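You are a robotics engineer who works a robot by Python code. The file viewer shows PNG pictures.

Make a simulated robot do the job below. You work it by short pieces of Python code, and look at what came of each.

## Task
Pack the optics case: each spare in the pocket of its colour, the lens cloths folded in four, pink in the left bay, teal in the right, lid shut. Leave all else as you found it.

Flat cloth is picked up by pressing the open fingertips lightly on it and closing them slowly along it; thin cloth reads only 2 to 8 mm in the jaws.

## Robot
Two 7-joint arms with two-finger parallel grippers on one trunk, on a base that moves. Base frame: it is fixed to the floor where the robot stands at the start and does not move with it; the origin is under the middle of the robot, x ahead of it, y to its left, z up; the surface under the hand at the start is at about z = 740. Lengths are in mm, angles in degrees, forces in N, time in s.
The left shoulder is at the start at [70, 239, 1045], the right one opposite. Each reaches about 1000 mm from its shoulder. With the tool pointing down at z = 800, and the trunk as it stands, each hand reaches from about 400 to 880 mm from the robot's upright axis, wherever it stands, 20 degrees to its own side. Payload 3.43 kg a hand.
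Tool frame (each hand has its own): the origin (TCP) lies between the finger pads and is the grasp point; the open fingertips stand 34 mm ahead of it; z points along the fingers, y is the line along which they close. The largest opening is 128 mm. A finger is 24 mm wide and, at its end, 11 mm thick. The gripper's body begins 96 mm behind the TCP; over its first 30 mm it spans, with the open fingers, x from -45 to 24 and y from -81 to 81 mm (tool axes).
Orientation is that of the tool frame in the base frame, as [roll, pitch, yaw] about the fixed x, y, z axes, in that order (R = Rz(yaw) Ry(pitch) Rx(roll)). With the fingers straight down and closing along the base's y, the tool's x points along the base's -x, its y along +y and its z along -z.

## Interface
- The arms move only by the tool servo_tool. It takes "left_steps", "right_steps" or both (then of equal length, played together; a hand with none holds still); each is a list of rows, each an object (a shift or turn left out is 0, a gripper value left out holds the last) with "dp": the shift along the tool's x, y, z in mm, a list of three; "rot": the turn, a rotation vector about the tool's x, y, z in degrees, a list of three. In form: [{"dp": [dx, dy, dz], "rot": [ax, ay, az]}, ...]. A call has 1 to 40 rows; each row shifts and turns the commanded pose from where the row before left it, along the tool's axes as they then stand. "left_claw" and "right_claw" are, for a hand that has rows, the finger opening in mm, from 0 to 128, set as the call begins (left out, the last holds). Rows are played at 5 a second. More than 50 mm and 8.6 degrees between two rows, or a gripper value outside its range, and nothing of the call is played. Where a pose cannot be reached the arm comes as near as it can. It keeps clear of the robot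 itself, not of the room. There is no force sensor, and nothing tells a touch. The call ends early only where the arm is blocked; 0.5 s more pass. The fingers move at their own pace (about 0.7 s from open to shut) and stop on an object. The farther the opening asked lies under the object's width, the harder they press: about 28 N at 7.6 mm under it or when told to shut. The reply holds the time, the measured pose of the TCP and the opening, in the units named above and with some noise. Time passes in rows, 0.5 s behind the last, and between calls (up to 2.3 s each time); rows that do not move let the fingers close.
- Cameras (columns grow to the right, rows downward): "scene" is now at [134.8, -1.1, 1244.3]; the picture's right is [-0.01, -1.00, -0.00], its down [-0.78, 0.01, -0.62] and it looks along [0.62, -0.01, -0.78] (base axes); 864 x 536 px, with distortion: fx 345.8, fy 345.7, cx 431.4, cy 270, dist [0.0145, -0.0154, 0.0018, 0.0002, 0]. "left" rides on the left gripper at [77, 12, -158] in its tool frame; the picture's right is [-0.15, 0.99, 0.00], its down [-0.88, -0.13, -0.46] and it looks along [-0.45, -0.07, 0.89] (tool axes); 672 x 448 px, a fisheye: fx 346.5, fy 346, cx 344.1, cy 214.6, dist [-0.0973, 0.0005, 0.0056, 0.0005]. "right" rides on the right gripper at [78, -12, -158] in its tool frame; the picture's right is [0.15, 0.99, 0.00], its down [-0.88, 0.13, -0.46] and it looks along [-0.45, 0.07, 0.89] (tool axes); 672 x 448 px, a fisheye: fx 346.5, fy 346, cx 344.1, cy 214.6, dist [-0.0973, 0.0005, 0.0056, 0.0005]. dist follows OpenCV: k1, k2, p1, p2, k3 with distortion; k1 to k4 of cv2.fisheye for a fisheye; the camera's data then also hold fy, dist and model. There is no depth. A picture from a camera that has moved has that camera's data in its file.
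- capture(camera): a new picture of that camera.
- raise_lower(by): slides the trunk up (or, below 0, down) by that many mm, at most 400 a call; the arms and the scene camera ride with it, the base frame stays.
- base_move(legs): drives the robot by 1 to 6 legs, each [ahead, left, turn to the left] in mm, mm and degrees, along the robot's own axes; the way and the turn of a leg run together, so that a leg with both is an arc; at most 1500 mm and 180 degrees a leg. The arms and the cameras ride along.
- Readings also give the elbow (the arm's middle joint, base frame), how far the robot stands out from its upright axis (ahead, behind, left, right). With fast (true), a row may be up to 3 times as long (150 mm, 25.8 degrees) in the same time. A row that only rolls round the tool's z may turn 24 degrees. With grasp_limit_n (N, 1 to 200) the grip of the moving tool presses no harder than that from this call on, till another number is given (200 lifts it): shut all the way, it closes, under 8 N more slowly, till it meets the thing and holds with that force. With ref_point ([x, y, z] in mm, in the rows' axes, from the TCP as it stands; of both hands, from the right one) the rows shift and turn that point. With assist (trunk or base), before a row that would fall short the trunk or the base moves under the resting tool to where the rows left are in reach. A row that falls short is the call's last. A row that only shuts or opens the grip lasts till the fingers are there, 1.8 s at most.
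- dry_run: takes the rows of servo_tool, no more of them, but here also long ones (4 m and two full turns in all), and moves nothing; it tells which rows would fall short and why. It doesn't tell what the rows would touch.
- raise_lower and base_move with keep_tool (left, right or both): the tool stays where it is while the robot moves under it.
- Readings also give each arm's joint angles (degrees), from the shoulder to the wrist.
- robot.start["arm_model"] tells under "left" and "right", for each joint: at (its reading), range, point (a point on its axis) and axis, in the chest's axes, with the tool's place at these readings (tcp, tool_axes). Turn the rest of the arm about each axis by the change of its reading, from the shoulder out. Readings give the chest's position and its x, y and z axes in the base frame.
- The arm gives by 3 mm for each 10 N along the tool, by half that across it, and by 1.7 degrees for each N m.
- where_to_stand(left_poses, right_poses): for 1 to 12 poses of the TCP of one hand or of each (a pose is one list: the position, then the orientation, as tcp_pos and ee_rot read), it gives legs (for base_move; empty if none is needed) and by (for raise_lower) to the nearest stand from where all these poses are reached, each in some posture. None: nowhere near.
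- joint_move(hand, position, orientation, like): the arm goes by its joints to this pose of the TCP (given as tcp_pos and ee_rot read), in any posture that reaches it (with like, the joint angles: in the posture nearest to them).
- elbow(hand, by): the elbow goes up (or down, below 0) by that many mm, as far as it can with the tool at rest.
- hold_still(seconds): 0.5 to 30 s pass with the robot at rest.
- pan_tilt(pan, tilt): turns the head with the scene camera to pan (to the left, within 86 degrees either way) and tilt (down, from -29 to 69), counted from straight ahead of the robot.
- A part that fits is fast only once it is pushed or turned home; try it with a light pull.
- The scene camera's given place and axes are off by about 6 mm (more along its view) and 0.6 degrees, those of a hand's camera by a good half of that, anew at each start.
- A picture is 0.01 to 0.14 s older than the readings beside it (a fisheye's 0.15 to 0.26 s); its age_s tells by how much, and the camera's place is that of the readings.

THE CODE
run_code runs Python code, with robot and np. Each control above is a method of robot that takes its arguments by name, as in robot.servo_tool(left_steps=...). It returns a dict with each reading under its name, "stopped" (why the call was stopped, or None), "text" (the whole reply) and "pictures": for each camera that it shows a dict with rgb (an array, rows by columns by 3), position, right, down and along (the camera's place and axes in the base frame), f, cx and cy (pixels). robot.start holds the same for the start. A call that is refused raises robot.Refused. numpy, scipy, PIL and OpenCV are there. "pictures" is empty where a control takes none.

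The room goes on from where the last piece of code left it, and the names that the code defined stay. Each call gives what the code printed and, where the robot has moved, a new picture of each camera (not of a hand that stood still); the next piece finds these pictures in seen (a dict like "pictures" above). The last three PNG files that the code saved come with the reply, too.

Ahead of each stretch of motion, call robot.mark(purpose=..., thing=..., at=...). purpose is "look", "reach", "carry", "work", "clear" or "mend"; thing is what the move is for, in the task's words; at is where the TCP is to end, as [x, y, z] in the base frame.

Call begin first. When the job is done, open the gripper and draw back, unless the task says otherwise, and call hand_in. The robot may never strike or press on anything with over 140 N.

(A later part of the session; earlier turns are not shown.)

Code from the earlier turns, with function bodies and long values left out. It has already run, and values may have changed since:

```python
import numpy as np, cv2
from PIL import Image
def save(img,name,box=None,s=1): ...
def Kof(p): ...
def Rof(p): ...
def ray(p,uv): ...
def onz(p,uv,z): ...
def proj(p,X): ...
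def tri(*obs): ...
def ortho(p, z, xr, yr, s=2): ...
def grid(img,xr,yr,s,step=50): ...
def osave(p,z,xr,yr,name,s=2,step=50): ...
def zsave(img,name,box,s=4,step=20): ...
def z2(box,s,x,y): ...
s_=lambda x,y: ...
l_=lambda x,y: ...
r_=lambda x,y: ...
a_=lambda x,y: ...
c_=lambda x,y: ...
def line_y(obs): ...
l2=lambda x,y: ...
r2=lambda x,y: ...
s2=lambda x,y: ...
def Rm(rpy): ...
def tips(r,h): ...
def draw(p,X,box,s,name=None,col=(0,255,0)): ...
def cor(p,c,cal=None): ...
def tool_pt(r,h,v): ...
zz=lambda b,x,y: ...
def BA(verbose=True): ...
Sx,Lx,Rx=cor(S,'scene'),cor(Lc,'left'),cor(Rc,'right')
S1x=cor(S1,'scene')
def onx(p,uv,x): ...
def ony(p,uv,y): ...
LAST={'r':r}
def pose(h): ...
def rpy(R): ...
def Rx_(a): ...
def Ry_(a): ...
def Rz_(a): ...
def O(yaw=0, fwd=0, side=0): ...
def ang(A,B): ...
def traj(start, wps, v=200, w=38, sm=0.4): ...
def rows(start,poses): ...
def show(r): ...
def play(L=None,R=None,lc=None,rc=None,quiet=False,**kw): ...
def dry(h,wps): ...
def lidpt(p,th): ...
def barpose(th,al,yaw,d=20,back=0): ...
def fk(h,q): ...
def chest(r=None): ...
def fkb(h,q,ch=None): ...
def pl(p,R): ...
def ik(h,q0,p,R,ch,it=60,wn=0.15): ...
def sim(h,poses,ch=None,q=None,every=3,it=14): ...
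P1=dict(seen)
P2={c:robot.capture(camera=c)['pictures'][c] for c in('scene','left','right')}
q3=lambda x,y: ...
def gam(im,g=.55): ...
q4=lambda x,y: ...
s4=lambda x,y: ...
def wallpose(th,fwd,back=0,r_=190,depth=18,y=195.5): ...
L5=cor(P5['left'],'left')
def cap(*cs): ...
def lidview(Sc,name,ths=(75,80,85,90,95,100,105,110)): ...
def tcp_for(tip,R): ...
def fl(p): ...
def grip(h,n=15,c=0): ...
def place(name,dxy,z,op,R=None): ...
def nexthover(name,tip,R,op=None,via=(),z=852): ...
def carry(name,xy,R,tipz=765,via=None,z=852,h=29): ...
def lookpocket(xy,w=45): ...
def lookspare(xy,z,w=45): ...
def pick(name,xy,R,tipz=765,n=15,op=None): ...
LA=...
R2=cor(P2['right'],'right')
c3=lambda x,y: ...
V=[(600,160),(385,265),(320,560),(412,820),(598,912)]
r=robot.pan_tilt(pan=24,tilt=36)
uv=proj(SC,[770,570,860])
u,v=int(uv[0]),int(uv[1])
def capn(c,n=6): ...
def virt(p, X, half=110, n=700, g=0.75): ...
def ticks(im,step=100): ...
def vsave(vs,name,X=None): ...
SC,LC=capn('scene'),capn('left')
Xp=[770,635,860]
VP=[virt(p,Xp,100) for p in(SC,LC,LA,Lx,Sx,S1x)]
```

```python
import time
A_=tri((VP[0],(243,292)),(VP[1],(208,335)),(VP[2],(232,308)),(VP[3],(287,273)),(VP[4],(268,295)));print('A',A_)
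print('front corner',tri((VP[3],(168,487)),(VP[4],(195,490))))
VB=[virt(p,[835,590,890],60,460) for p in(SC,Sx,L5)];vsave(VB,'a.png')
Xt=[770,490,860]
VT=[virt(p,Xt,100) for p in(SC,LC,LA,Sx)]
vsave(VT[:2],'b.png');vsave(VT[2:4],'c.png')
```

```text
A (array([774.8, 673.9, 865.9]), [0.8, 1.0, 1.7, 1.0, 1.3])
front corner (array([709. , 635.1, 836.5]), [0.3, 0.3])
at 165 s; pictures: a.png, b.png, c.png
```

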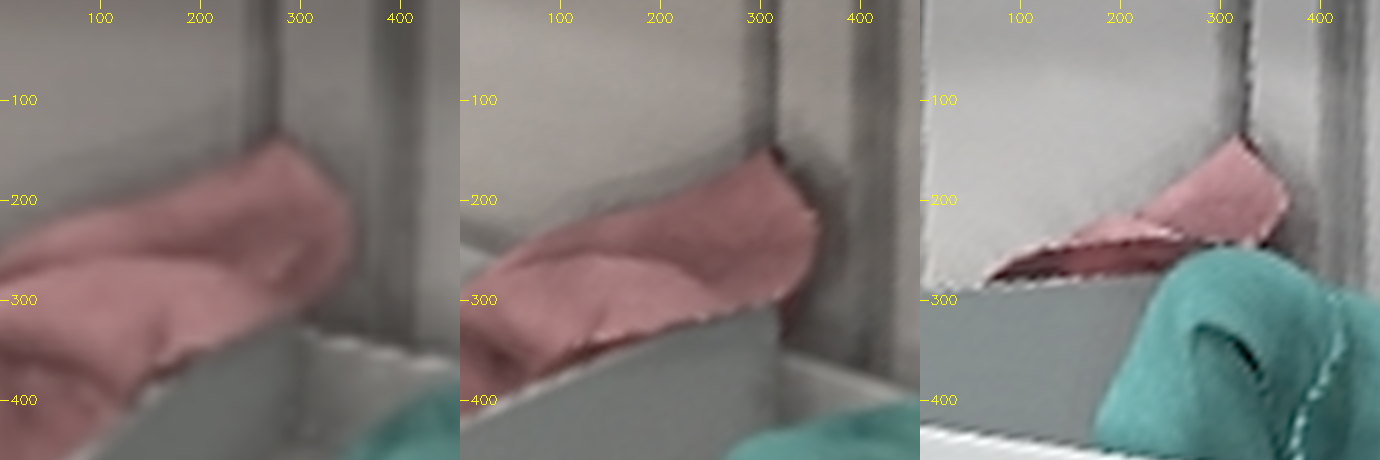

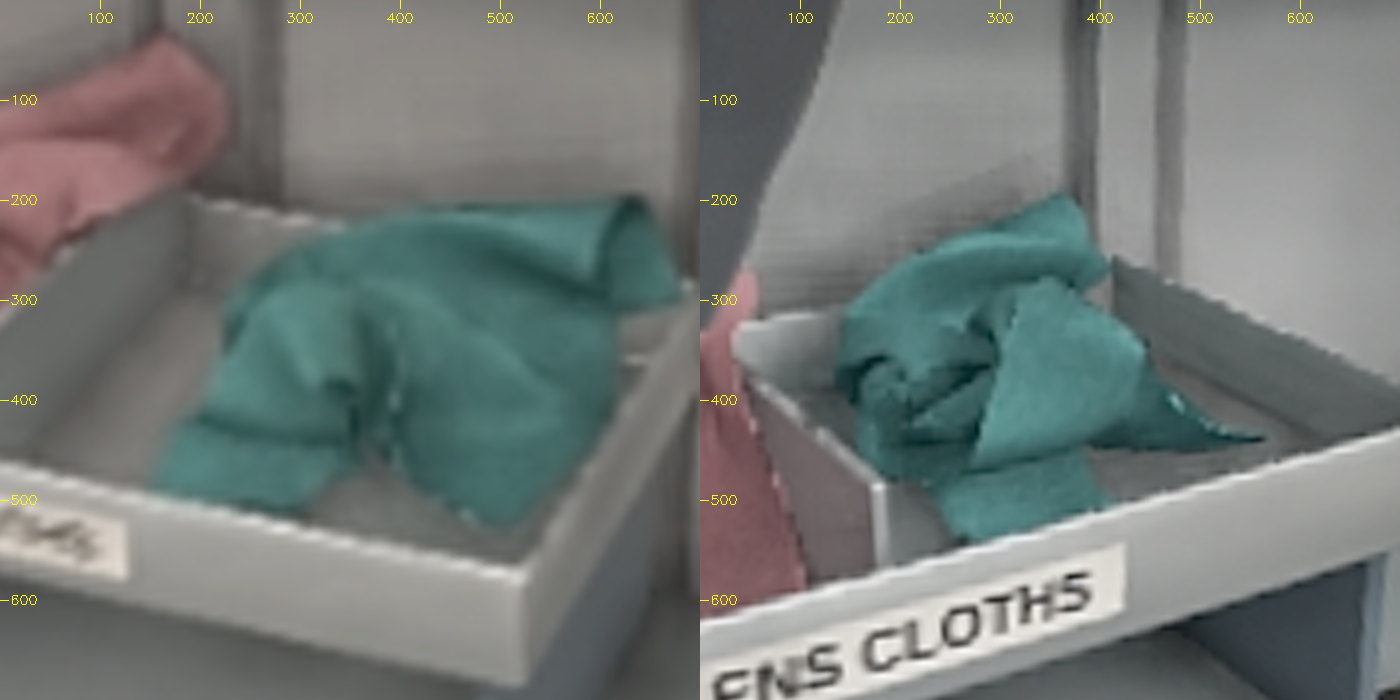

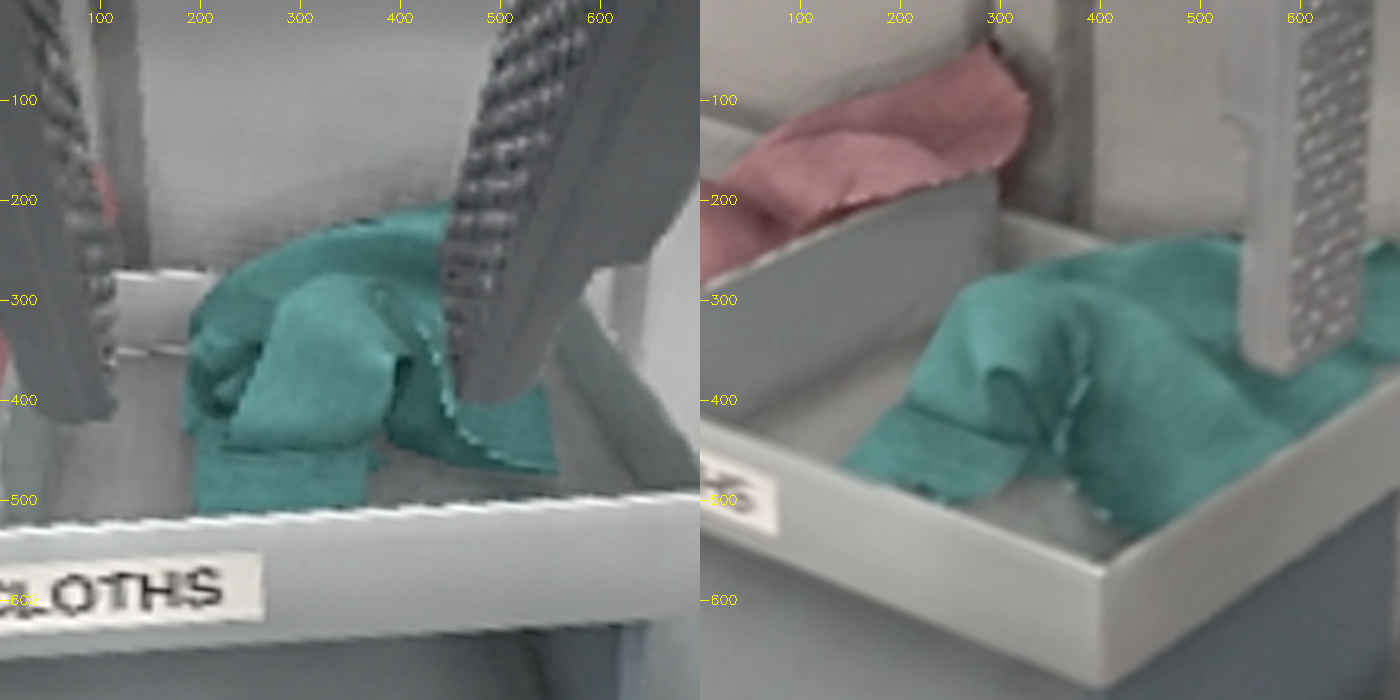

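```python
Rg=O(0,50);tipA=np.array([789,666,852.]);gA=tcp_for(tipA,Rg)
pre=gA-Rg[:,2]*55
print(dry('left',[(pre,Rg),(gA,Rg)])['text'])
robot.mark(purpose="reach",thing="pink lens cloth",at=fl(pre))
r=play(L=traj(pose('left'),[(pre,Rg)],v=170),lc=44)
LD=capn('left');vsave([virt(LD,[770,650,850],90,900)],'a.png',[A_[0],tipA+[0,22,0],tipA-[0,22,0]])
```

```text
every row is in reach
left [719.4, 668.2, 909.9] [179.9, 49.8, 179.9] open 43.9 q [92.2, 66.6, -89.9, 95.0, 62.2, -49.4, 38.8] elb [226.4, 797.9, 1051.6]
right [478.8, -151.6, 930.4] [-178.2, 4.7, -159.7] open 13.6 q [129.2, 57.0, -120.9, 117.6, -74.8, 80.7, -145.9] elb [231.0, -402.4, 1190.9]
t 167.6 base [-45.5, 176.7, -0.1] chest [-42.5, 181.6, 1044.5] stopped None
at 168 s; pictures: scene, left, a.png
```

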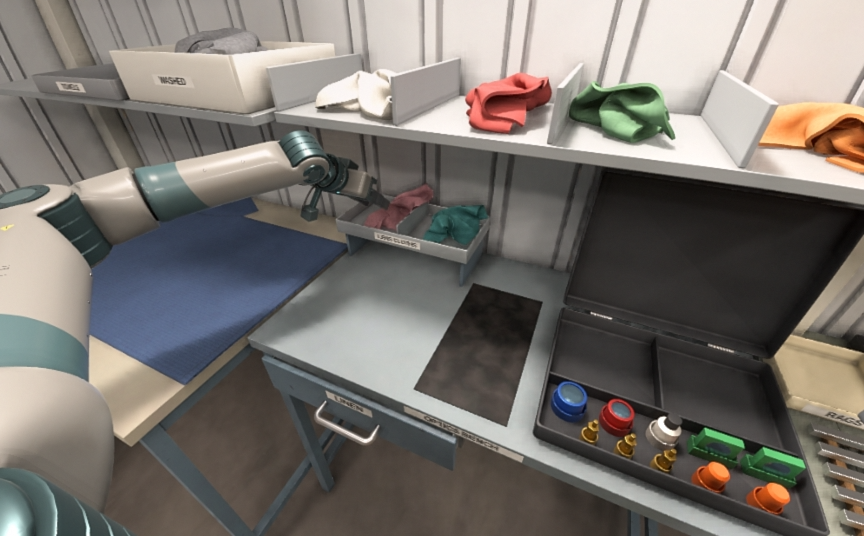

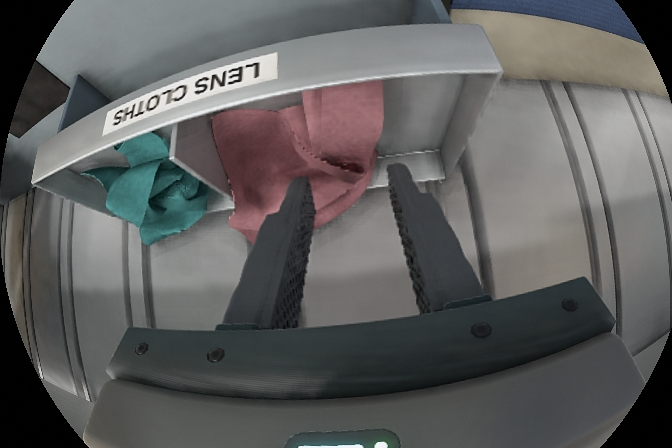

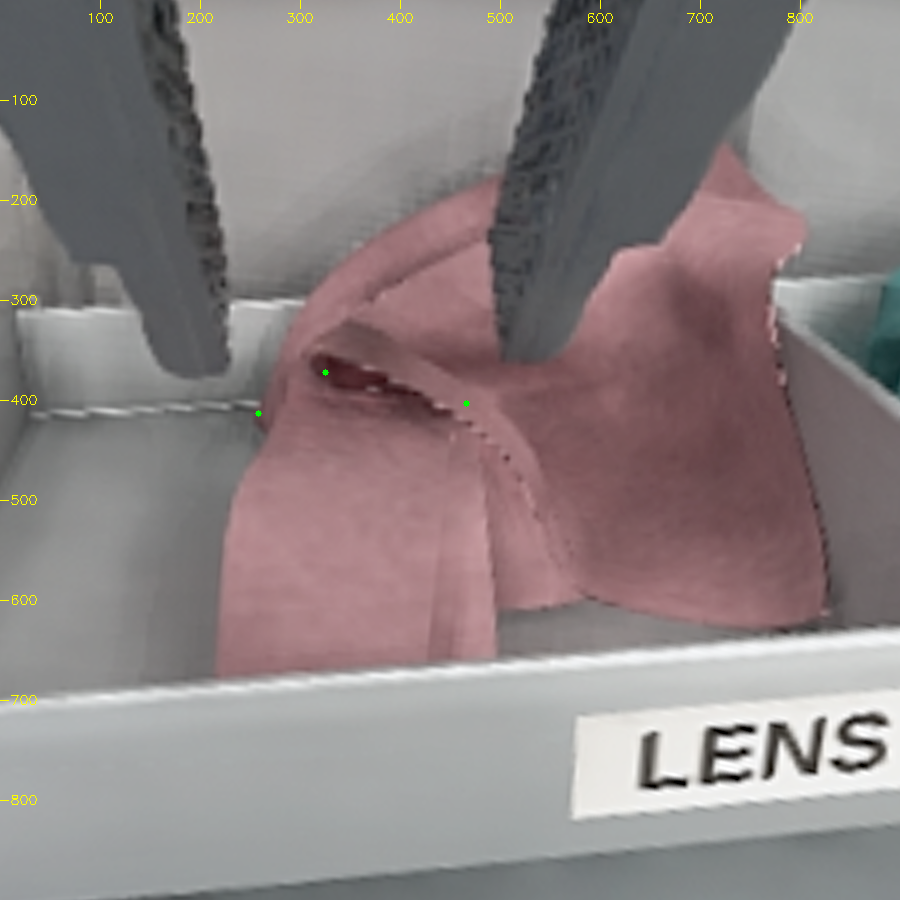

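```python
tipA=np.array([789,668,853.]);gA=tcp_for(tipA,Rg)
robot.mark(purpose="reach",thing="pink lens cloth",at=fl(gA))
r=play(L=traj(pose('left'),[(gA,Rg)],v=90),quiet=True)
r=grip('left',25);print(r['left_opening'])
e=np.array([650,640,965.])
robot.mark(purpose="carry",thing="pink lens cloth",at=fl(e))
r=play(L=traj(pose('left'),[(gA+[-25,0,40],O(0,53)),(e,O(0,68))],v=130))
```

```text
2.5
left [650.8, 639.6, 962.0] [-178.9, 68.1, -178.8] open 2.5 q [85.7, 77.2, -83.6, 117.4, 33.7, -46.2, 64.1] elb [151.8, 831.1, 1039.9]
right [478.9, -151.6, 930.4] [-178.2, 4.7, -159.7] open 13.6 q [129.1, 57.0, -121.0, 117.5, -74.9, 80.6, -146.0] elb [232.1, -402.7, 1194.4]
t 172.5 base [-45.5, 176.7, -0.1] chest [-43.4, 180.6, 1045.2] stopped None
at 173 s; pictures: scene, left
```

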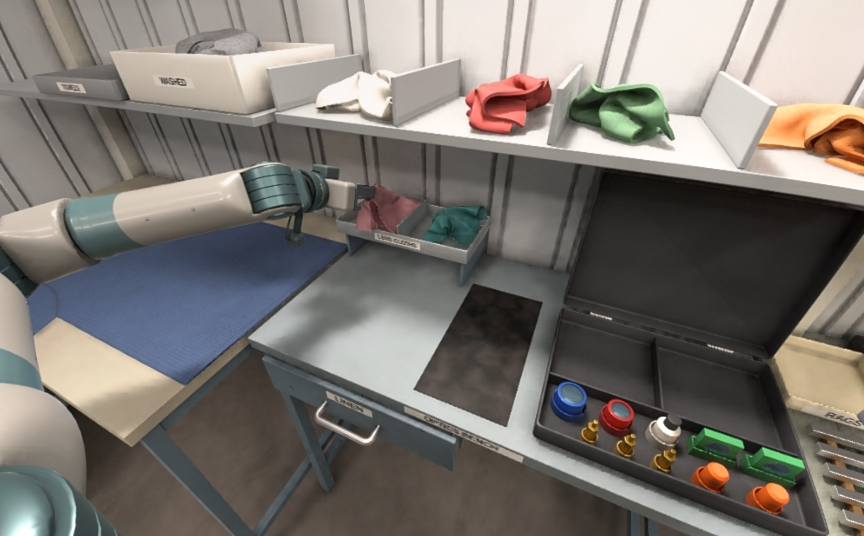

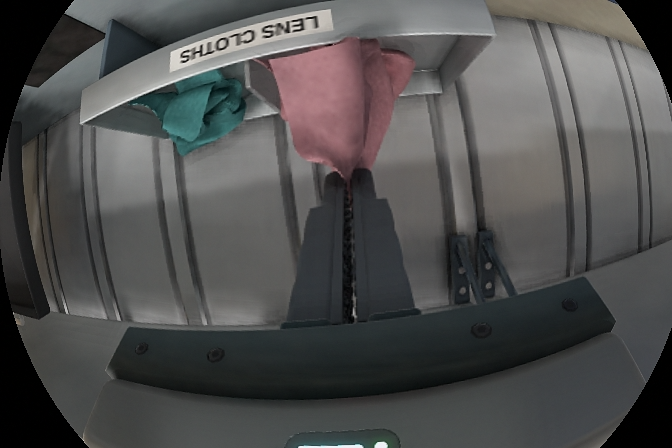

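```python
RL=Rz_(15)@O(-90,0,-75);RR=O(90,0,80)
eL=tcp_for([470,400,1085],RL);eR=tcp_for([450,170,975],RR)
wl=[((545,610,1020),Rz_(-22)@O(0,72)),(eL,RL)];wr=[(eR,RR)]
print(dry('left',wl)['text'],dry('right',wr)['text'])
robot.mark(purpose="carry",thing="pink lens cloth",at=fl(eL))
r=play(L=traj(pose('left'),wl,v=150),R=traj(pose('right'),wr,v=160),rc=40)
r=robot.hold_still(seconds=1);LAST['r']=r
```

```text
every row is in reach right hand would fall short: row 1 (row 1: joint 7 at its end (1 is at the shoulder); short by 103.0 mm and 34.0 degrees; another posture of the arm reaches the last pose; with assist the robot looks for a place from which the rows are in reach)
left [483.3, 478.1, 1078.4] [-178.6, 74.3, 120.4] open 2.5 q [91.8, 85.4, -74.9, 120.6, 138.8, -38.6, -39.9] elb [89.1, 845.5, 1056.5]
right [461.3, 36.4, 964.1] [162.2, 52.8, -128.2] open 39.8 q [46.6, 39.1, -14.9, 129.1, -87.1, 88.0, -172.2] elb [289.2, -323.2, 837.1]
t 176.3 base [-45.6, 176.6, -0.1] chest [-43.9, 180.9, 1045.3] stopped None
at 177 s; pictures: scene, right, left
```

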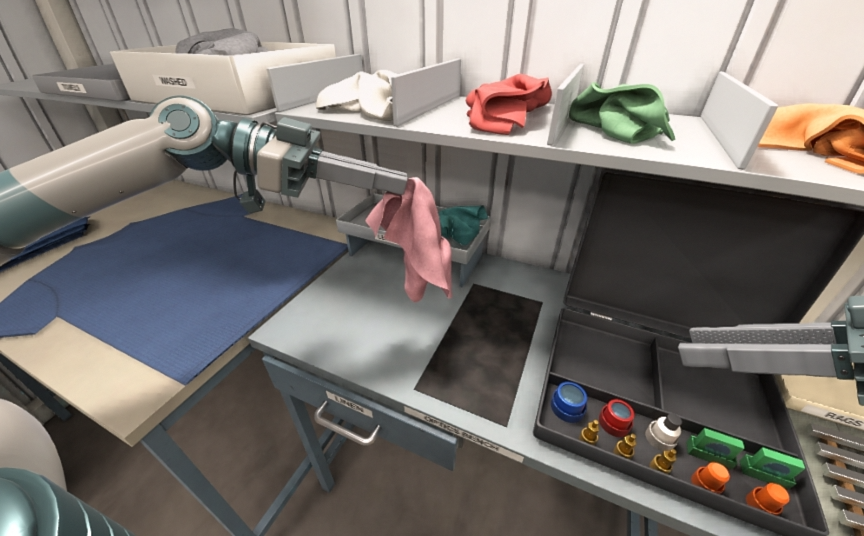

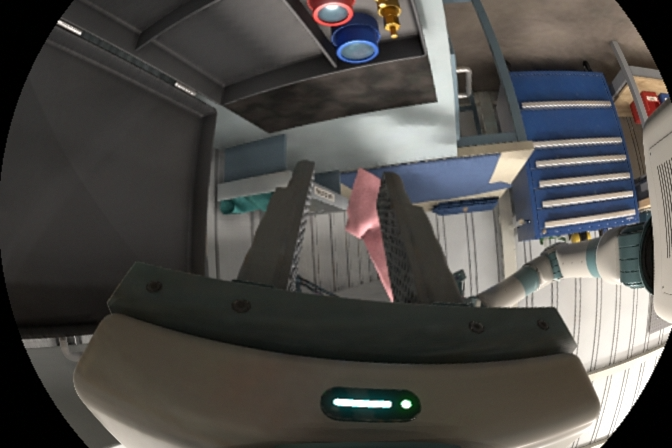

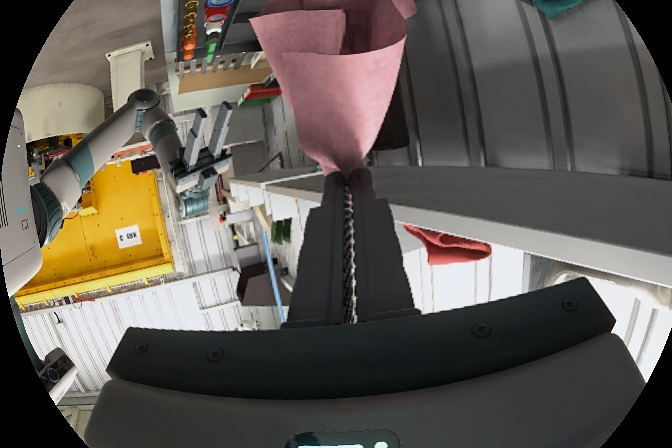

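```python
SE,LE,RE=capn('scene'),capn('left'),capn('right')
X=[470,440,960]
VE=[virt(SE,X,170),virt(RE,X,170),virt(LE,[470,445,985],130)]
vsave(VE[:2],'a.png');vsave(VE[2:],'b.png')
print(pose('left')[0]+pose('left')[1][:,2]*34)
```

```text
[ 499.4  449.7 1068.8]
at 181 s; pictures: a.png, b.png
```

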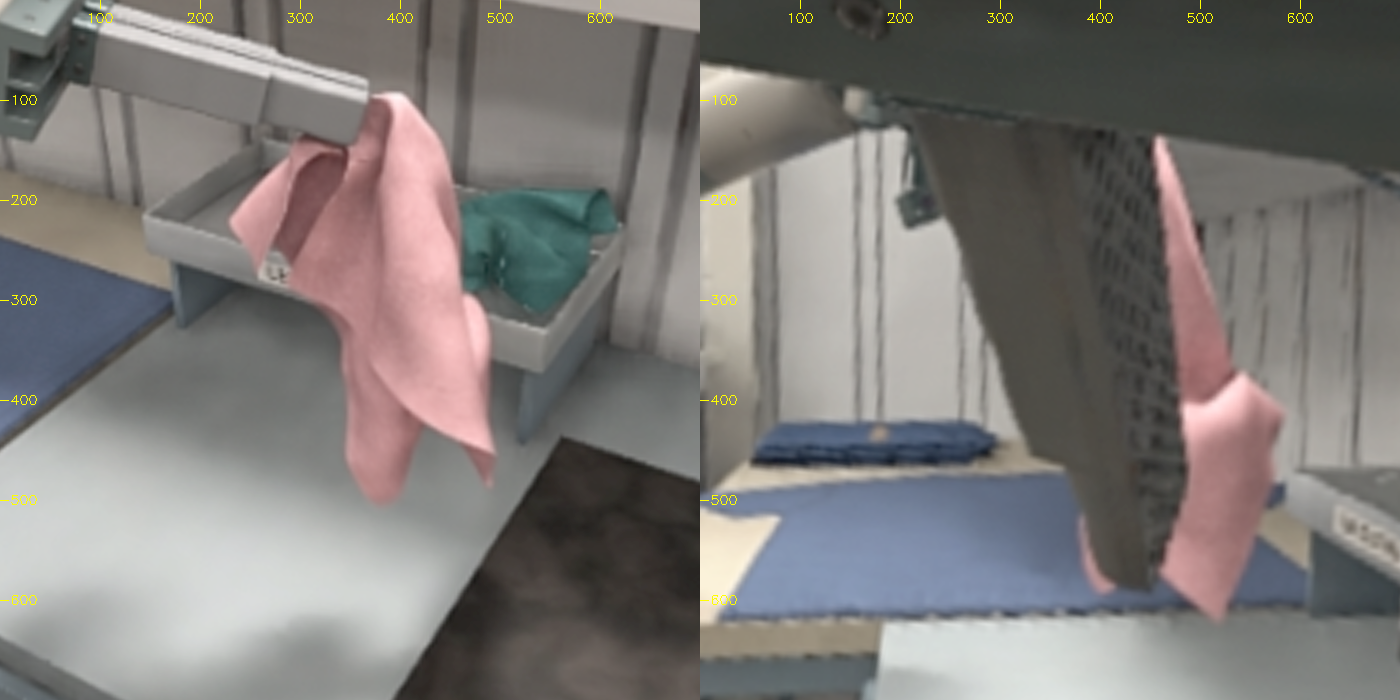

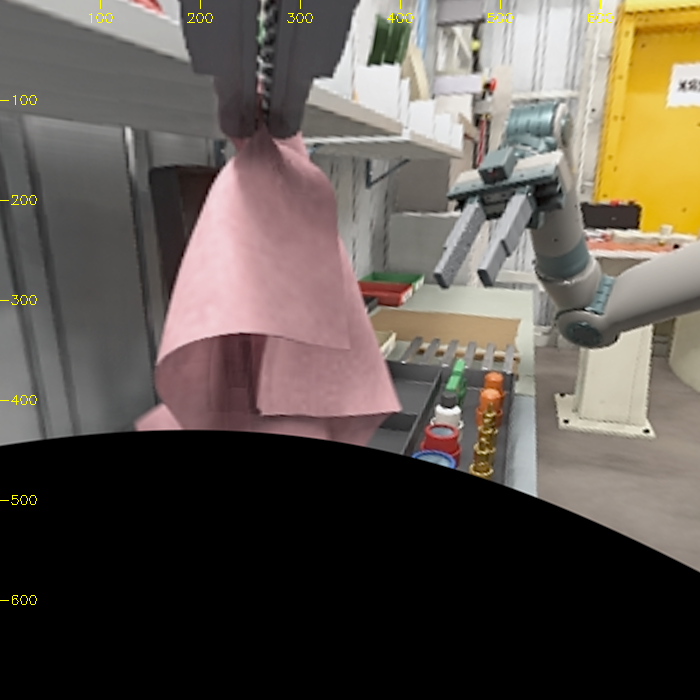

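```python
print('C1',tri((VE[0],(260,268)),(VE[2],(348,348))))
print('C2',tri((VE[0],(292,287)),(VE[2],(402,410))))
for a in[(492,488),(375,503),(472,295),(488,325)]:
    for b in[(402,593),(520,620),(542,370),(583,420)]: print(a,b,tri((VE[0],a),(VE[1],b)))
print(SE['position'],RE['position'],LE['position'])
```

```text
C1 (array([459.1, 483. , 998.7]), [0.6, 0.6])
C2 (array([452.6, 468.6, 984.1]), [12.3, 12.3])
(492, 488) (402, 593) (array([493. , 370.7, 867.3]), [11.8, 11.8])
(492, 488) (520, 620) (array([540.8, 385.7, 839.6]), [1.0, 1.0])
(492, 488) (542, 370) (array([510.7, 358.3, 926. ]), [43.5, 43.5])
(492, 488) (583, 420) (array([531.9, 366.4, 904.4]), [42.4, 42.4])
(375, 503) (402, 593) (array([495.3, 437.9, 840. ]), [0.3, 0.3])
(375, 503) (520, 620) (array([549. , 460.1, 807. ]), [16.3, 16.3])
(375, 503) (542, 370) (array([508.7, 411.2, 913.3]), [61.3, 61.3])
(375, 503) (583, 420) (array([532.3, 423.5, 888.4]), [61.3, 61.3])
(472, 295) (402, 593) (array([519.8, 402. , 904.2]), [61.2, 61.2])
(472, 295) (520, 620) (array([578.1, 426.9, 874.7]), [52.9, 52.9])
(472, 295) (542, 370) (array([558.3, 414.1, 951.3]), [0.2, 0.2])
(472, 295) (583, 420) (array([584.5, 425.7, 929.1]), [3.7, 3.7])
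(488, 325) (402, 593) (array([515.9, 390.8, 899.8]), [53.9, 53.9])
(488, 325) (520, 620) (array([571.9, 413.2, 870.9]), [44.9, 44.9])
(488, 325) (542, 370) (array([550.4, 398.6, 947.9]), [6.0, 6.0])
(488, 325) (583, 420) (array([575.5, 409.2, 926.1]), [2.5, 2.5])
[  91.8  228.1 1263.7] [ 409.  -130.2  992.3] [ 413.2  626.9 1045.6]
at 181 s; pictures: none, as the robot has not moved
```

```python
def dens(pl_,n=12):
    pl_=np.array(pl_,float);return np.concatenate([np.linspace(a,b,n,endpoint=False) for a,b in zip(pl_[:-1],pl_[1:])]+[pl_[-1:]])
def match(va,pts,vb,poly):
    D=dens(poly);out=[]
    for a in pts:
        c=[tri((va,a),(vb,b)) for b in D];k=int(np.argmin([x[1][0] for x in c]));out.append(c[k][0]);print(a,D[k].round(0),c[k])
    return np.array(out)
V2=[virt(SE,[470,480,1020],70),virt(LE,[470,480,1020],70)]
vsave(V2,'a.png',[[459.1,483,998.7]])
```

```text
at 181 s; pictures: a.png
```

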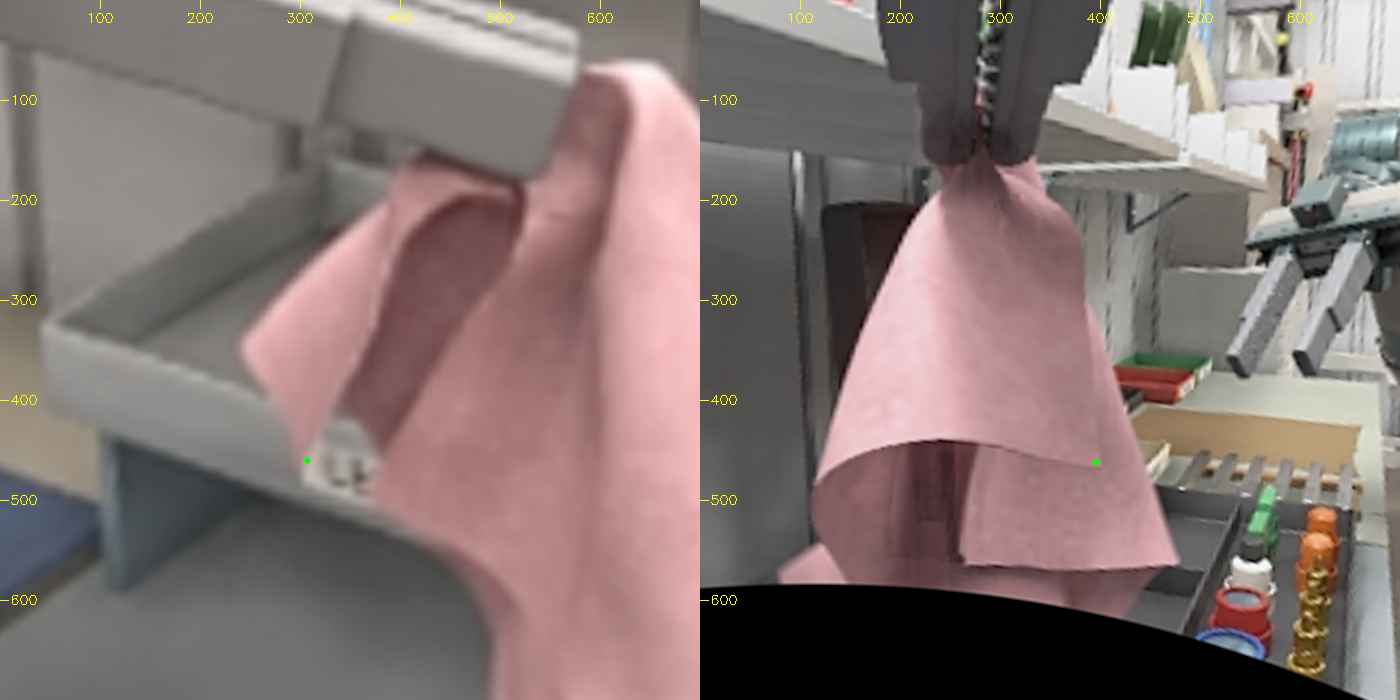

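```python
print('C1',tri((V2[0],(303,465)),(V2[1],(400,465))))
print('C2',tri((V2[0],(378,495)),(V2[1],(263,560))))
print('C1 up edge');E1=match(V2[0],[(335,400),(368,330),(385,260)],V2[1],[(400,465),(392,380),(385,300),(380,240),(345,200)])
print('C1 side edge');E2=match(V2[0],[(285,410),(262,380),(242,345)],V2[1],[(400,465),(320,450),(240,440),(170,450),(120,480)])
print('C2 up');match(V2[0],[(400,440),(440,360)],V2[1],[(263,560),(265,500),(275,450),(285,350)])
print('C2 side');match(V2[0],[(420,530),(470,570),(495,620)],V2[1],[(263,560),(350,568),(430,568),(478,562),(440,595)])
```

```text
C1 (array([458.1, 483.3, 998.3]), [0.2, 0.2])
C2 (array([488. , 484.9, 975. ]), [0.3, 0.3])
C1 up edge
(335, 400) [393. 387.] (array([ 461.7,  478.1, 1012.8]), [0.2, 0.2])
(368, 330) [386. 307.] (array([ 465.2,  472.7, 1028.4]), [0.3, 0.3])
(385, 260) [374. 233.] (array([ 468.3,  470.8, 1043.1]), [0.1, 0.1])
C1 side edge
(285, 410) [333. 452.] (array([ 467.7,  494.4, 1002.9]), [0.1, 0.1])
(262, 380) [300. 448.] (array([ 470.8,  502.5, 1005.9]), [0.0, 0.0])
(242, 345) [247. 441.] (array([ 476.5,  511.6, 1008.9]), [0.0, 0.0])
C2 up
(400, 440) [268. 483.] (array([488.9, 479.9, 990. ]), [0.1, 0.1])
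(440, 360) [282. 375.] (array([ 489.5,  470.8, 1011.8]), [0.1, 0.1])
C2 side
(420, 530) [285. 562.] (array([488.1, 474.2, 969.9]), [0.2, 0.2])
(470, 570) [306. 564.] (array([488.4, 461.7, 964.1]), [0.2, 0.2])
(495, 620) [350. 568.] (array([481.2, 451.1, 959.6]), [0.0, 0.0])
at 181 s; pictures: none, as the robot has not moved
```

```python
def unit(v): v=np.array(v,float);return v/np.linalg.norm(v)
def frame(z,y):
    z=unit(z);y=np.array(y,float);y=unit(y-z*(y@z));return np.c_[np.cross(y,z),y,z]
def go(L=None,R=None,v=170,w=40,lc=None,rc=None,**kw):
    a={}
    for h,wp in(('left',L),('right',R)):
        if wp is None: continue
        ps=traj(pose(h),wp,v=v,w=w);a[h[0].upper()]=ps
        sub=ps if len(ps)<=40 else ps[::2]+[ps[-1]]
        t=robot.dry_run(**{h+'_steps':rows(pose(h),sub)})['text']
        if 'every row' not in t: print('NOT RUN',t);return None
    return play(**a,lc=lc,rc=rc,**kw)
C1=np.array([458.1,483.3,998.3])
Rg=frame([np.cos(np.radians(50)),np.sin(np.radians(50)),0.05],[-0.82,0.41,0.3]);print(Rg, pose('right')[1])
tipg=C1+Rg[:,2]*18+Rg[:,0]*6;pre=tcp_for(tipg,Rg)-Rg[:,2]*55
mid=(np.array([430,230,990.]),frame([.35,.9,-.2],[0,0,1]));print(mid[1])
robot.mark(purpose="reach",thing="corner of the pink lens cloth",at=fl(pre))
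r=go(R=[mid,(pre,Rg)],rc=26)
```

```text
[[-0.2 -0.7  0.6]
 [ 0.2  0.6  0.8]
 [-0.9  0.3  0. ]] [[-0.4 -0.9  0.2]
 [-0.5  0.4  0.8]
 [-0.8  0.2 -0.6]]
[[-0.9  0.1  0.4]
 [ 0.4  0.2  0.9]
 [ 0.   1.  -0.2]]
NOT RUN right hand would fall short: row 18, 19, 20, 21, 22 (row 18: joint 5 at its end (1 is at the shoulder); short by 20.0 mm and 7.0 degrees; another posture of the arm reaches the last pose; with assist the robot looks for a place from which the rows are in reach)
at 181 s; pictures: scene
```

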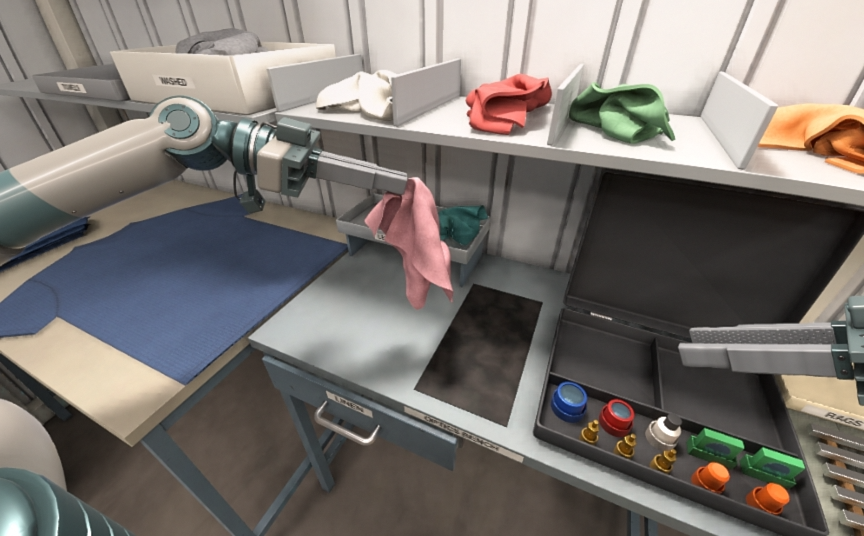

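```python
Rg=frame([np.cos(np.radians(50)),np.sin(np.radians(50)),0.05],[-0.82,0.41,0.3])
tipg=C1+Rg[:,2]*18-Rg[:,0]*6;pre=tcp_for(tipg,Rg)-Rg[:,2]*55
Rm_=frame([np.cos(np.radians(58)),np.sin(np.radians(58)),-0.1],[-0.82,0.41,0.1]);pm=np.array([385,330,1005.])
for nm,(p,R) in dict(mid=(pm,Rm_),pre=(pre,Rg),g=(tcp_for(tipg,Rg),Rg)).items():
    q,e,a,pts=ik('right',[92,10,-90,115,15,-45,80],p,R,chest(),it=60,wn=0.02);print(nm,q,round(e,1),round(a,1),'elb',pts[3],'wr',pts[5])
    if nm=='mid': qm=q
q0=np.array(LAST['r']['right_joint angles'])
for t in np.linspace(0,1,9):
    p,R,pts=fkb('right',q0+(qm-q0)*t);print(round(t,2),'tip',p+R[:,2]*34,'elb',pts[3],'wr',pts[5],'cam',p+R@[78,-12,-158])
```

```text
mid [ 82.   17.3 -86.4 144.    5.2 -70.   86.3] 7.9 0.9 elb [ 436.1 -155.9  990.3] wr [ 265.4  133.6 1028.1]
pre [ 68.9   1.2 -83.9 129.7 -11.5 -75.   91.9] 0.0 0.0 elb [423.  -35.8 895.1] wr [262.5 246.8 988.7]
g [ 69.8  -2.  -82.6 119.8 -10.5 -68.4  92.5] 0.0 0.0 elb [424.  -12.2 903.2] wr [297.8 288.9 991.4]
0.0 tip [465.6  63.  947.6] elb [ 288.3 -323.4  838.2] wr [ 403.8 -148.5 1103.7] cam [ 403.5 -129.5  994.3]
0.12 tip [ 399.1  160.2 1017.9] elb [ 314.2 -303.2  848.6] wr [ 402.   -96.5 1101.5] cam [ 348.4  -41.1 1021.7]
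0.25 tip [ 331.6  215.9 1093.6] elb [ 338.5 -282.4  862. ] wr [ 393.5  -46.9 1098.4] cam [ 299.7   10.9 1085.2]
0.38 tip [ 289.8  244.1 1162.9] elb [ 360.9 -261.3  878.1] wr [ 379.    -1.2 1093.5] cam [ 295.2   36.7 1155.7]
0.5 tip [ 284.3  266.6 1211. ] elb [ 381.1 -240.   896.8] wr [ 359.8   39.5 1086.1] cam [ 337.7   67.  1191.2]
0.62 tip [ 308.7  298.6 1222.7] elb [ 398.8 -218.6  917.6] wr [ 337.2   74.  1075.7] cam [ 387.7  115.4 1165.3]
0.75 tip [ 347.   338.1 1187.7] elb [ 414.  -197.4  940.3] wr [ 312.9  101.4 1062.3] cam [ 400.8  163.6 1089. ]
0.88 tip [ 383.7  366.5 1107.6] elb [ 426.4 -176.4  964.6] wr [ 288.4  121.4 1046.2] cam [ 365.6  188.2 1002.7]
1.0 tip [ 411.2  359.1 1000.6] elb [ 436.1 -155.9  990.3] wr [ 265.4  133.6 1028.1] cam [306.6 189.8 941.8]
at 181 s; pictures: none, as the robot has not moved
```

```python
pm=np.array([397,372,1003.])
robot.mark(purpose="reach",thing="corner of the pink lens cloth",at=fl(pm))
r=robot.joint_move(hand='right',position=fl(pm),orientation=fl(rpy(Rm_)),like=[88,10,-90,135,0,-68,88]);LAST['r']=r;show(r)
SE,LE,RE=capn('scene',3),capn('left',3),capn('right',3)
V2=[virt(p,[470,480,1010],70,600) for p in(SE,LE,RE)]
vsave(V2,'a.png',[C1])
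```

```text
left [483.3, 479.7, 1078.7] [-178.2, 74.3, 120.7] open 2.5 q [91.9, 85.3, -74.8, 120.6, 138.5, -38.6, -39.4] elb [89.9, 845.0, 1056.9]
right [397.8, 371.9, 1002.9] [134.6, 81.9, -167.8] open 39.8 q [87.1, 11.9, -90.9, 139.3, 3.4, -69.6, 92.4] elb [447.0, -116.0, 1021.5]
t 187.9 base [-45.5, 176.7, -0.1] chest [-43.3, 182.9, 1044.6] stopped None
at 188 s; pictures: scene, right, a.png
```

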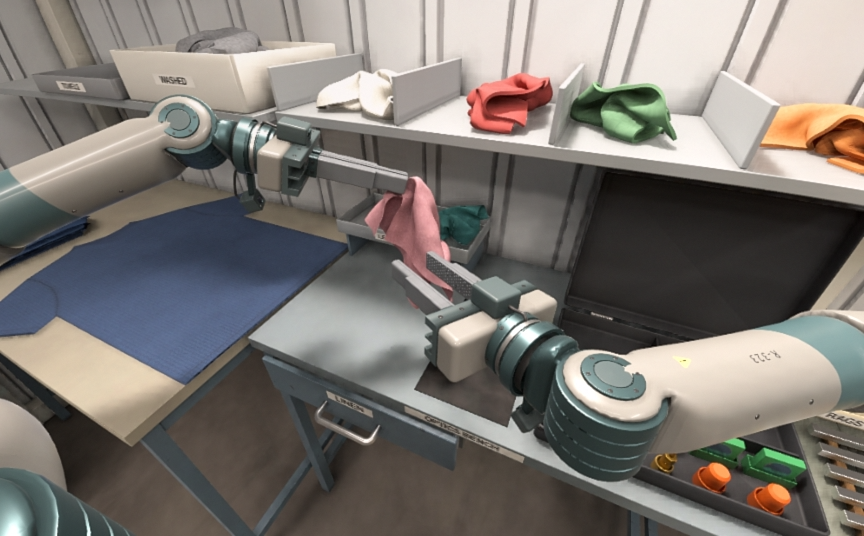

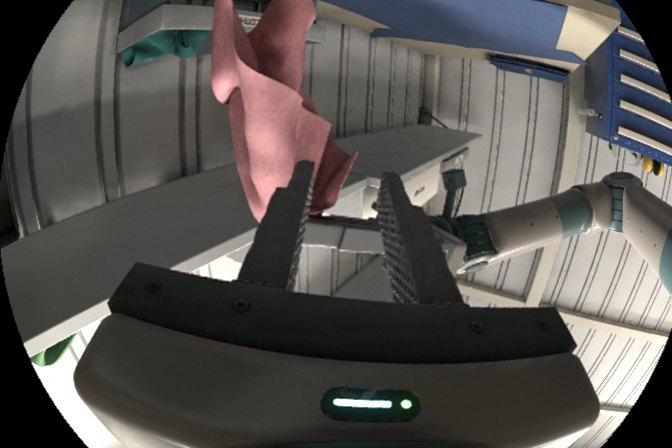

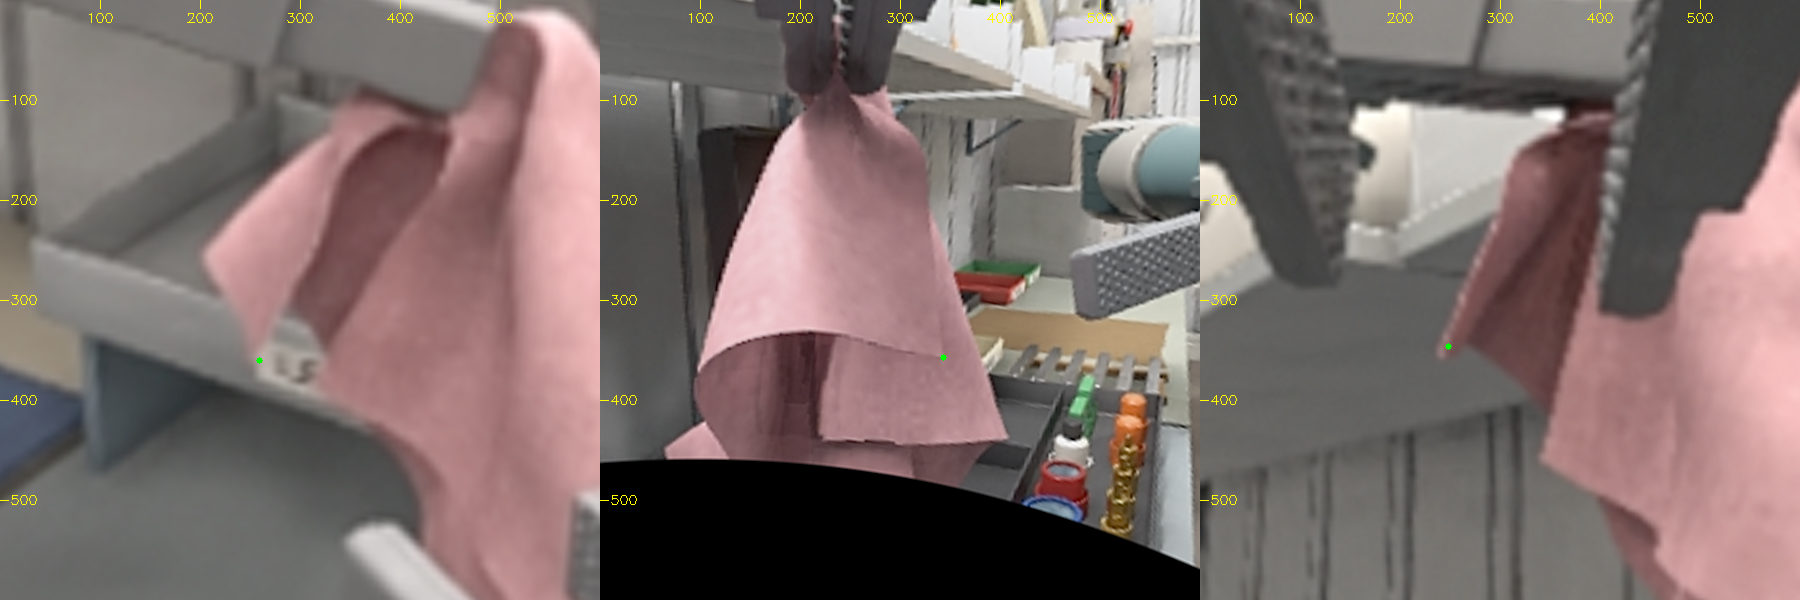

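```python
C1n=tri((V2[0],(256,364)),(V2[1],(344,358)),(V2[2],(241,357)));print(C1n);C1=C1n[0]
tipg=C1+Rg[:,2]*18-Rg[:,0]*6;g=tcp_for(tipg,Rg)
robot.mark(purpose="reach",thing="corner of the pink lens cloth",at=fl(g))
r=go(R=[(g-Rg[:,2]*45+Rg[:,1]*4,Rg),(g,Rg,70)],v=110,rc=26)
if r: 
    r=grip('right',25);print(r['right_opening'])
    SE,LE,RE=capn('scene',3),capn('left',3),capn('right',3)
    V2=[virt(p,[470,480,1010],70,600) for p in(SE,LE,RE)];vsave(V2,'a.png',[C1])
```

```text
(array([457.6, 484.4, 997.2]), [0.3, 1.3, 1.4])
left [483.2, 479.6, 1078.7] [-178.3, 74.3, 120.7] open 2.5 q [92.0, 85.2, -74.8, 120.7, 138.4, -38.6, -39.3] elb [89.9, 845.0, 1056.9]
right [448.1, 470.6, 1002.3] [81.8, 70.8, 132.2] open 27.9 q [76.8, -1.6, -88.1, 120.5, -10.4, -70.8, 100.8] elb [439.9, -14.2, 948.8]
t 190.6 base [-45.5, 176.7, -0.1] chest [-43.4, 183.3, 1044.5] stopped None
1.7
at 192 s; pictures: scene, right, a.png
```

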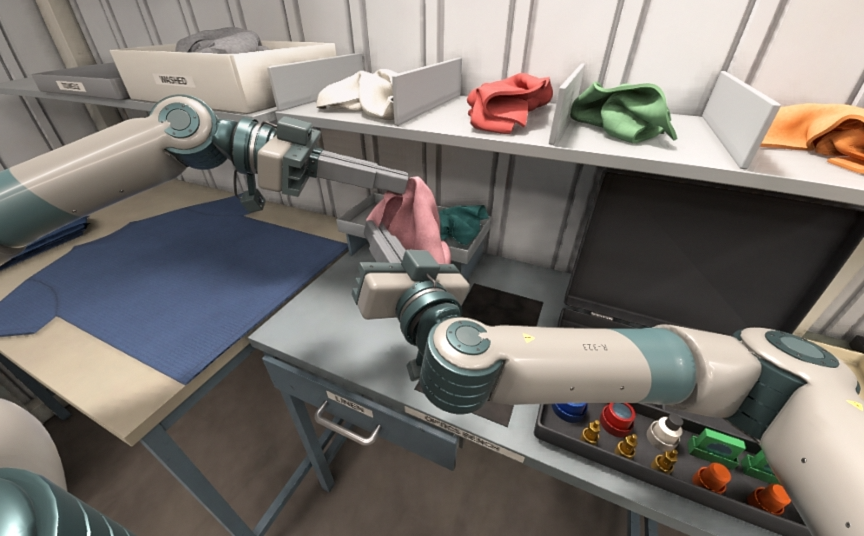

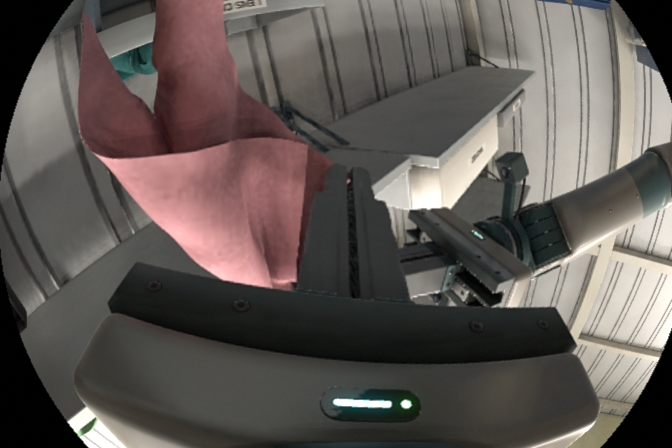

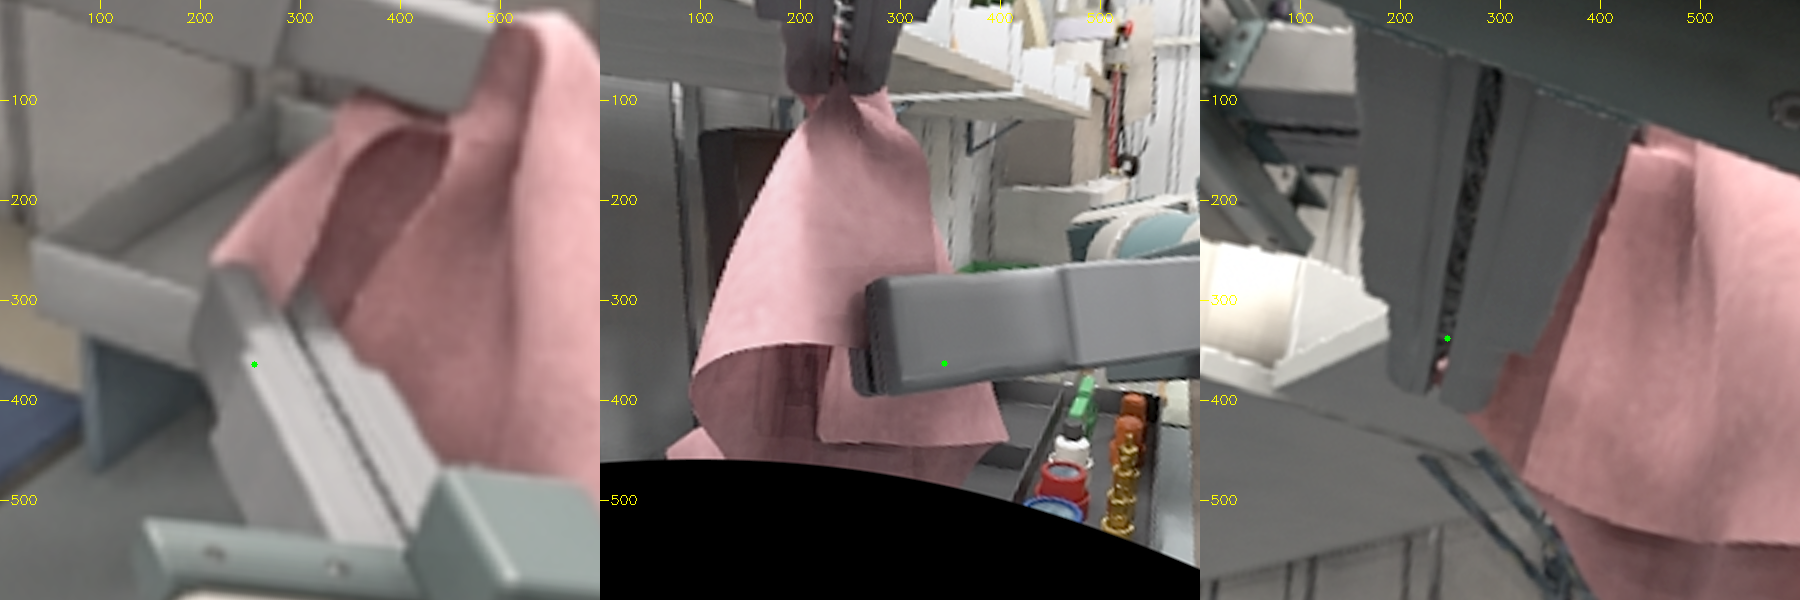

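```python
p,R=pose('left');r=play(L=[(p,R)],lc=34,quiet=True)
RR=O(90,0,25);eR=tcp_for([440,340,1065],RR)
RL=Rz_(15)@O(-90,0,-80);eL=tcp_for([455,545,935],RL)
robot.mark(purpose="carry",thing="pink lens cloth",at=fl(eR))
pr,Rr=pose('right')
r=go(L=[(p-R[:,2]*70+[0,0,3],R),(eL,RL)],R=[(pr+[-12,-25,2],Rr,60),(eR,RR)],v=130,w=35)
r=robot.hold_still(seconds=1);LAST['r']=r
```

```text
left [445.8, 576.9, 939.9] [-179.1, 79.9, 106.1] open 33.8 q [8.5, 55.2, 19.7, 104.4, 130.6, -82.1, -54.6] elb [91.7, 778.5, 816.7]
right [440.1, 325.4, 1095.1] [-179.9, 25.4, -89.9] open 1.7 q [123.6, 11.2, -91.0, 95.8, 125.5, -66.7, -5.6] elb [378.8, -111.6, 1283.3]
t 199.1 base [-45.5, 176.7, -0.1] chest [-43.4, 182.7, 1045.8] stopped None
at 200 s; pictures: scene, right, left
```

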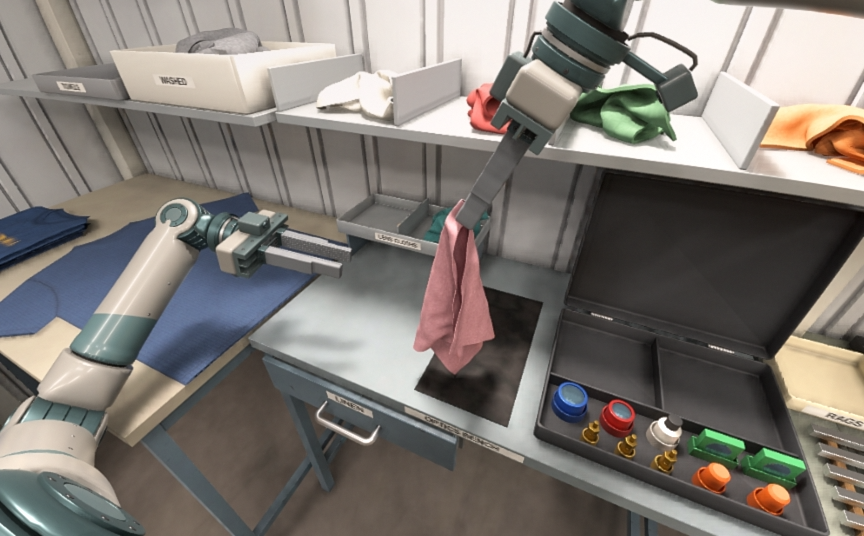

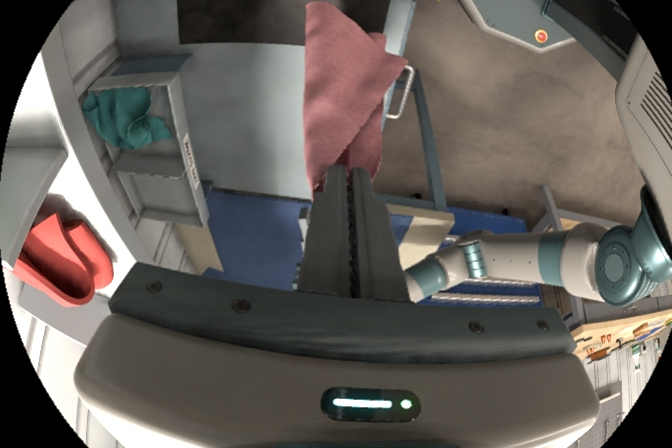

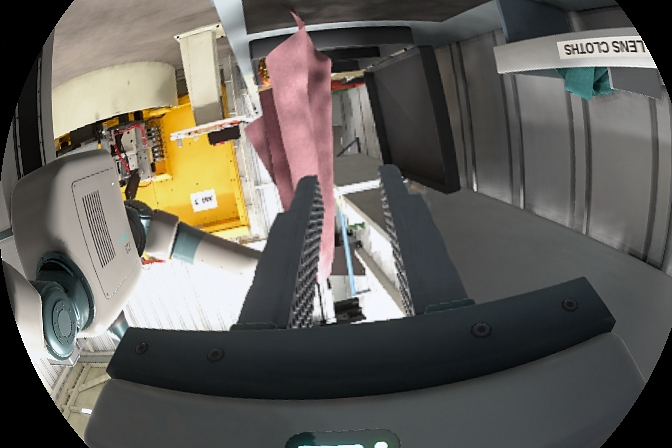

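```python
SE,LE,RE=capn('scene',3),capn('left',3),capn('right',3)
print('table corner',[onz(SE,(130,445),z) for z in(700,740,780)],onz(SE,(250,343),740))
print('table z',tri((SE,(187,383)),(cor(P1['scene'],'scene'),(4,386))))
V2=[virt(p,[440,345,910],170,620) for p in(SE,LE)]+[virt(RE,[440,345,900],110,620)];vsave(V2,'a.png')
```

```text
table corner [array([148.1, 788.5, 700. ]), array([144.2, 748.8, 740. ]), array([140.2, 709.2, 780. ])] [366.7 740.9 740. ]
table z (array([251.2, 606.6, 874.3]), [44.8, 44.8])
at 203 s; pictures: a.png
```

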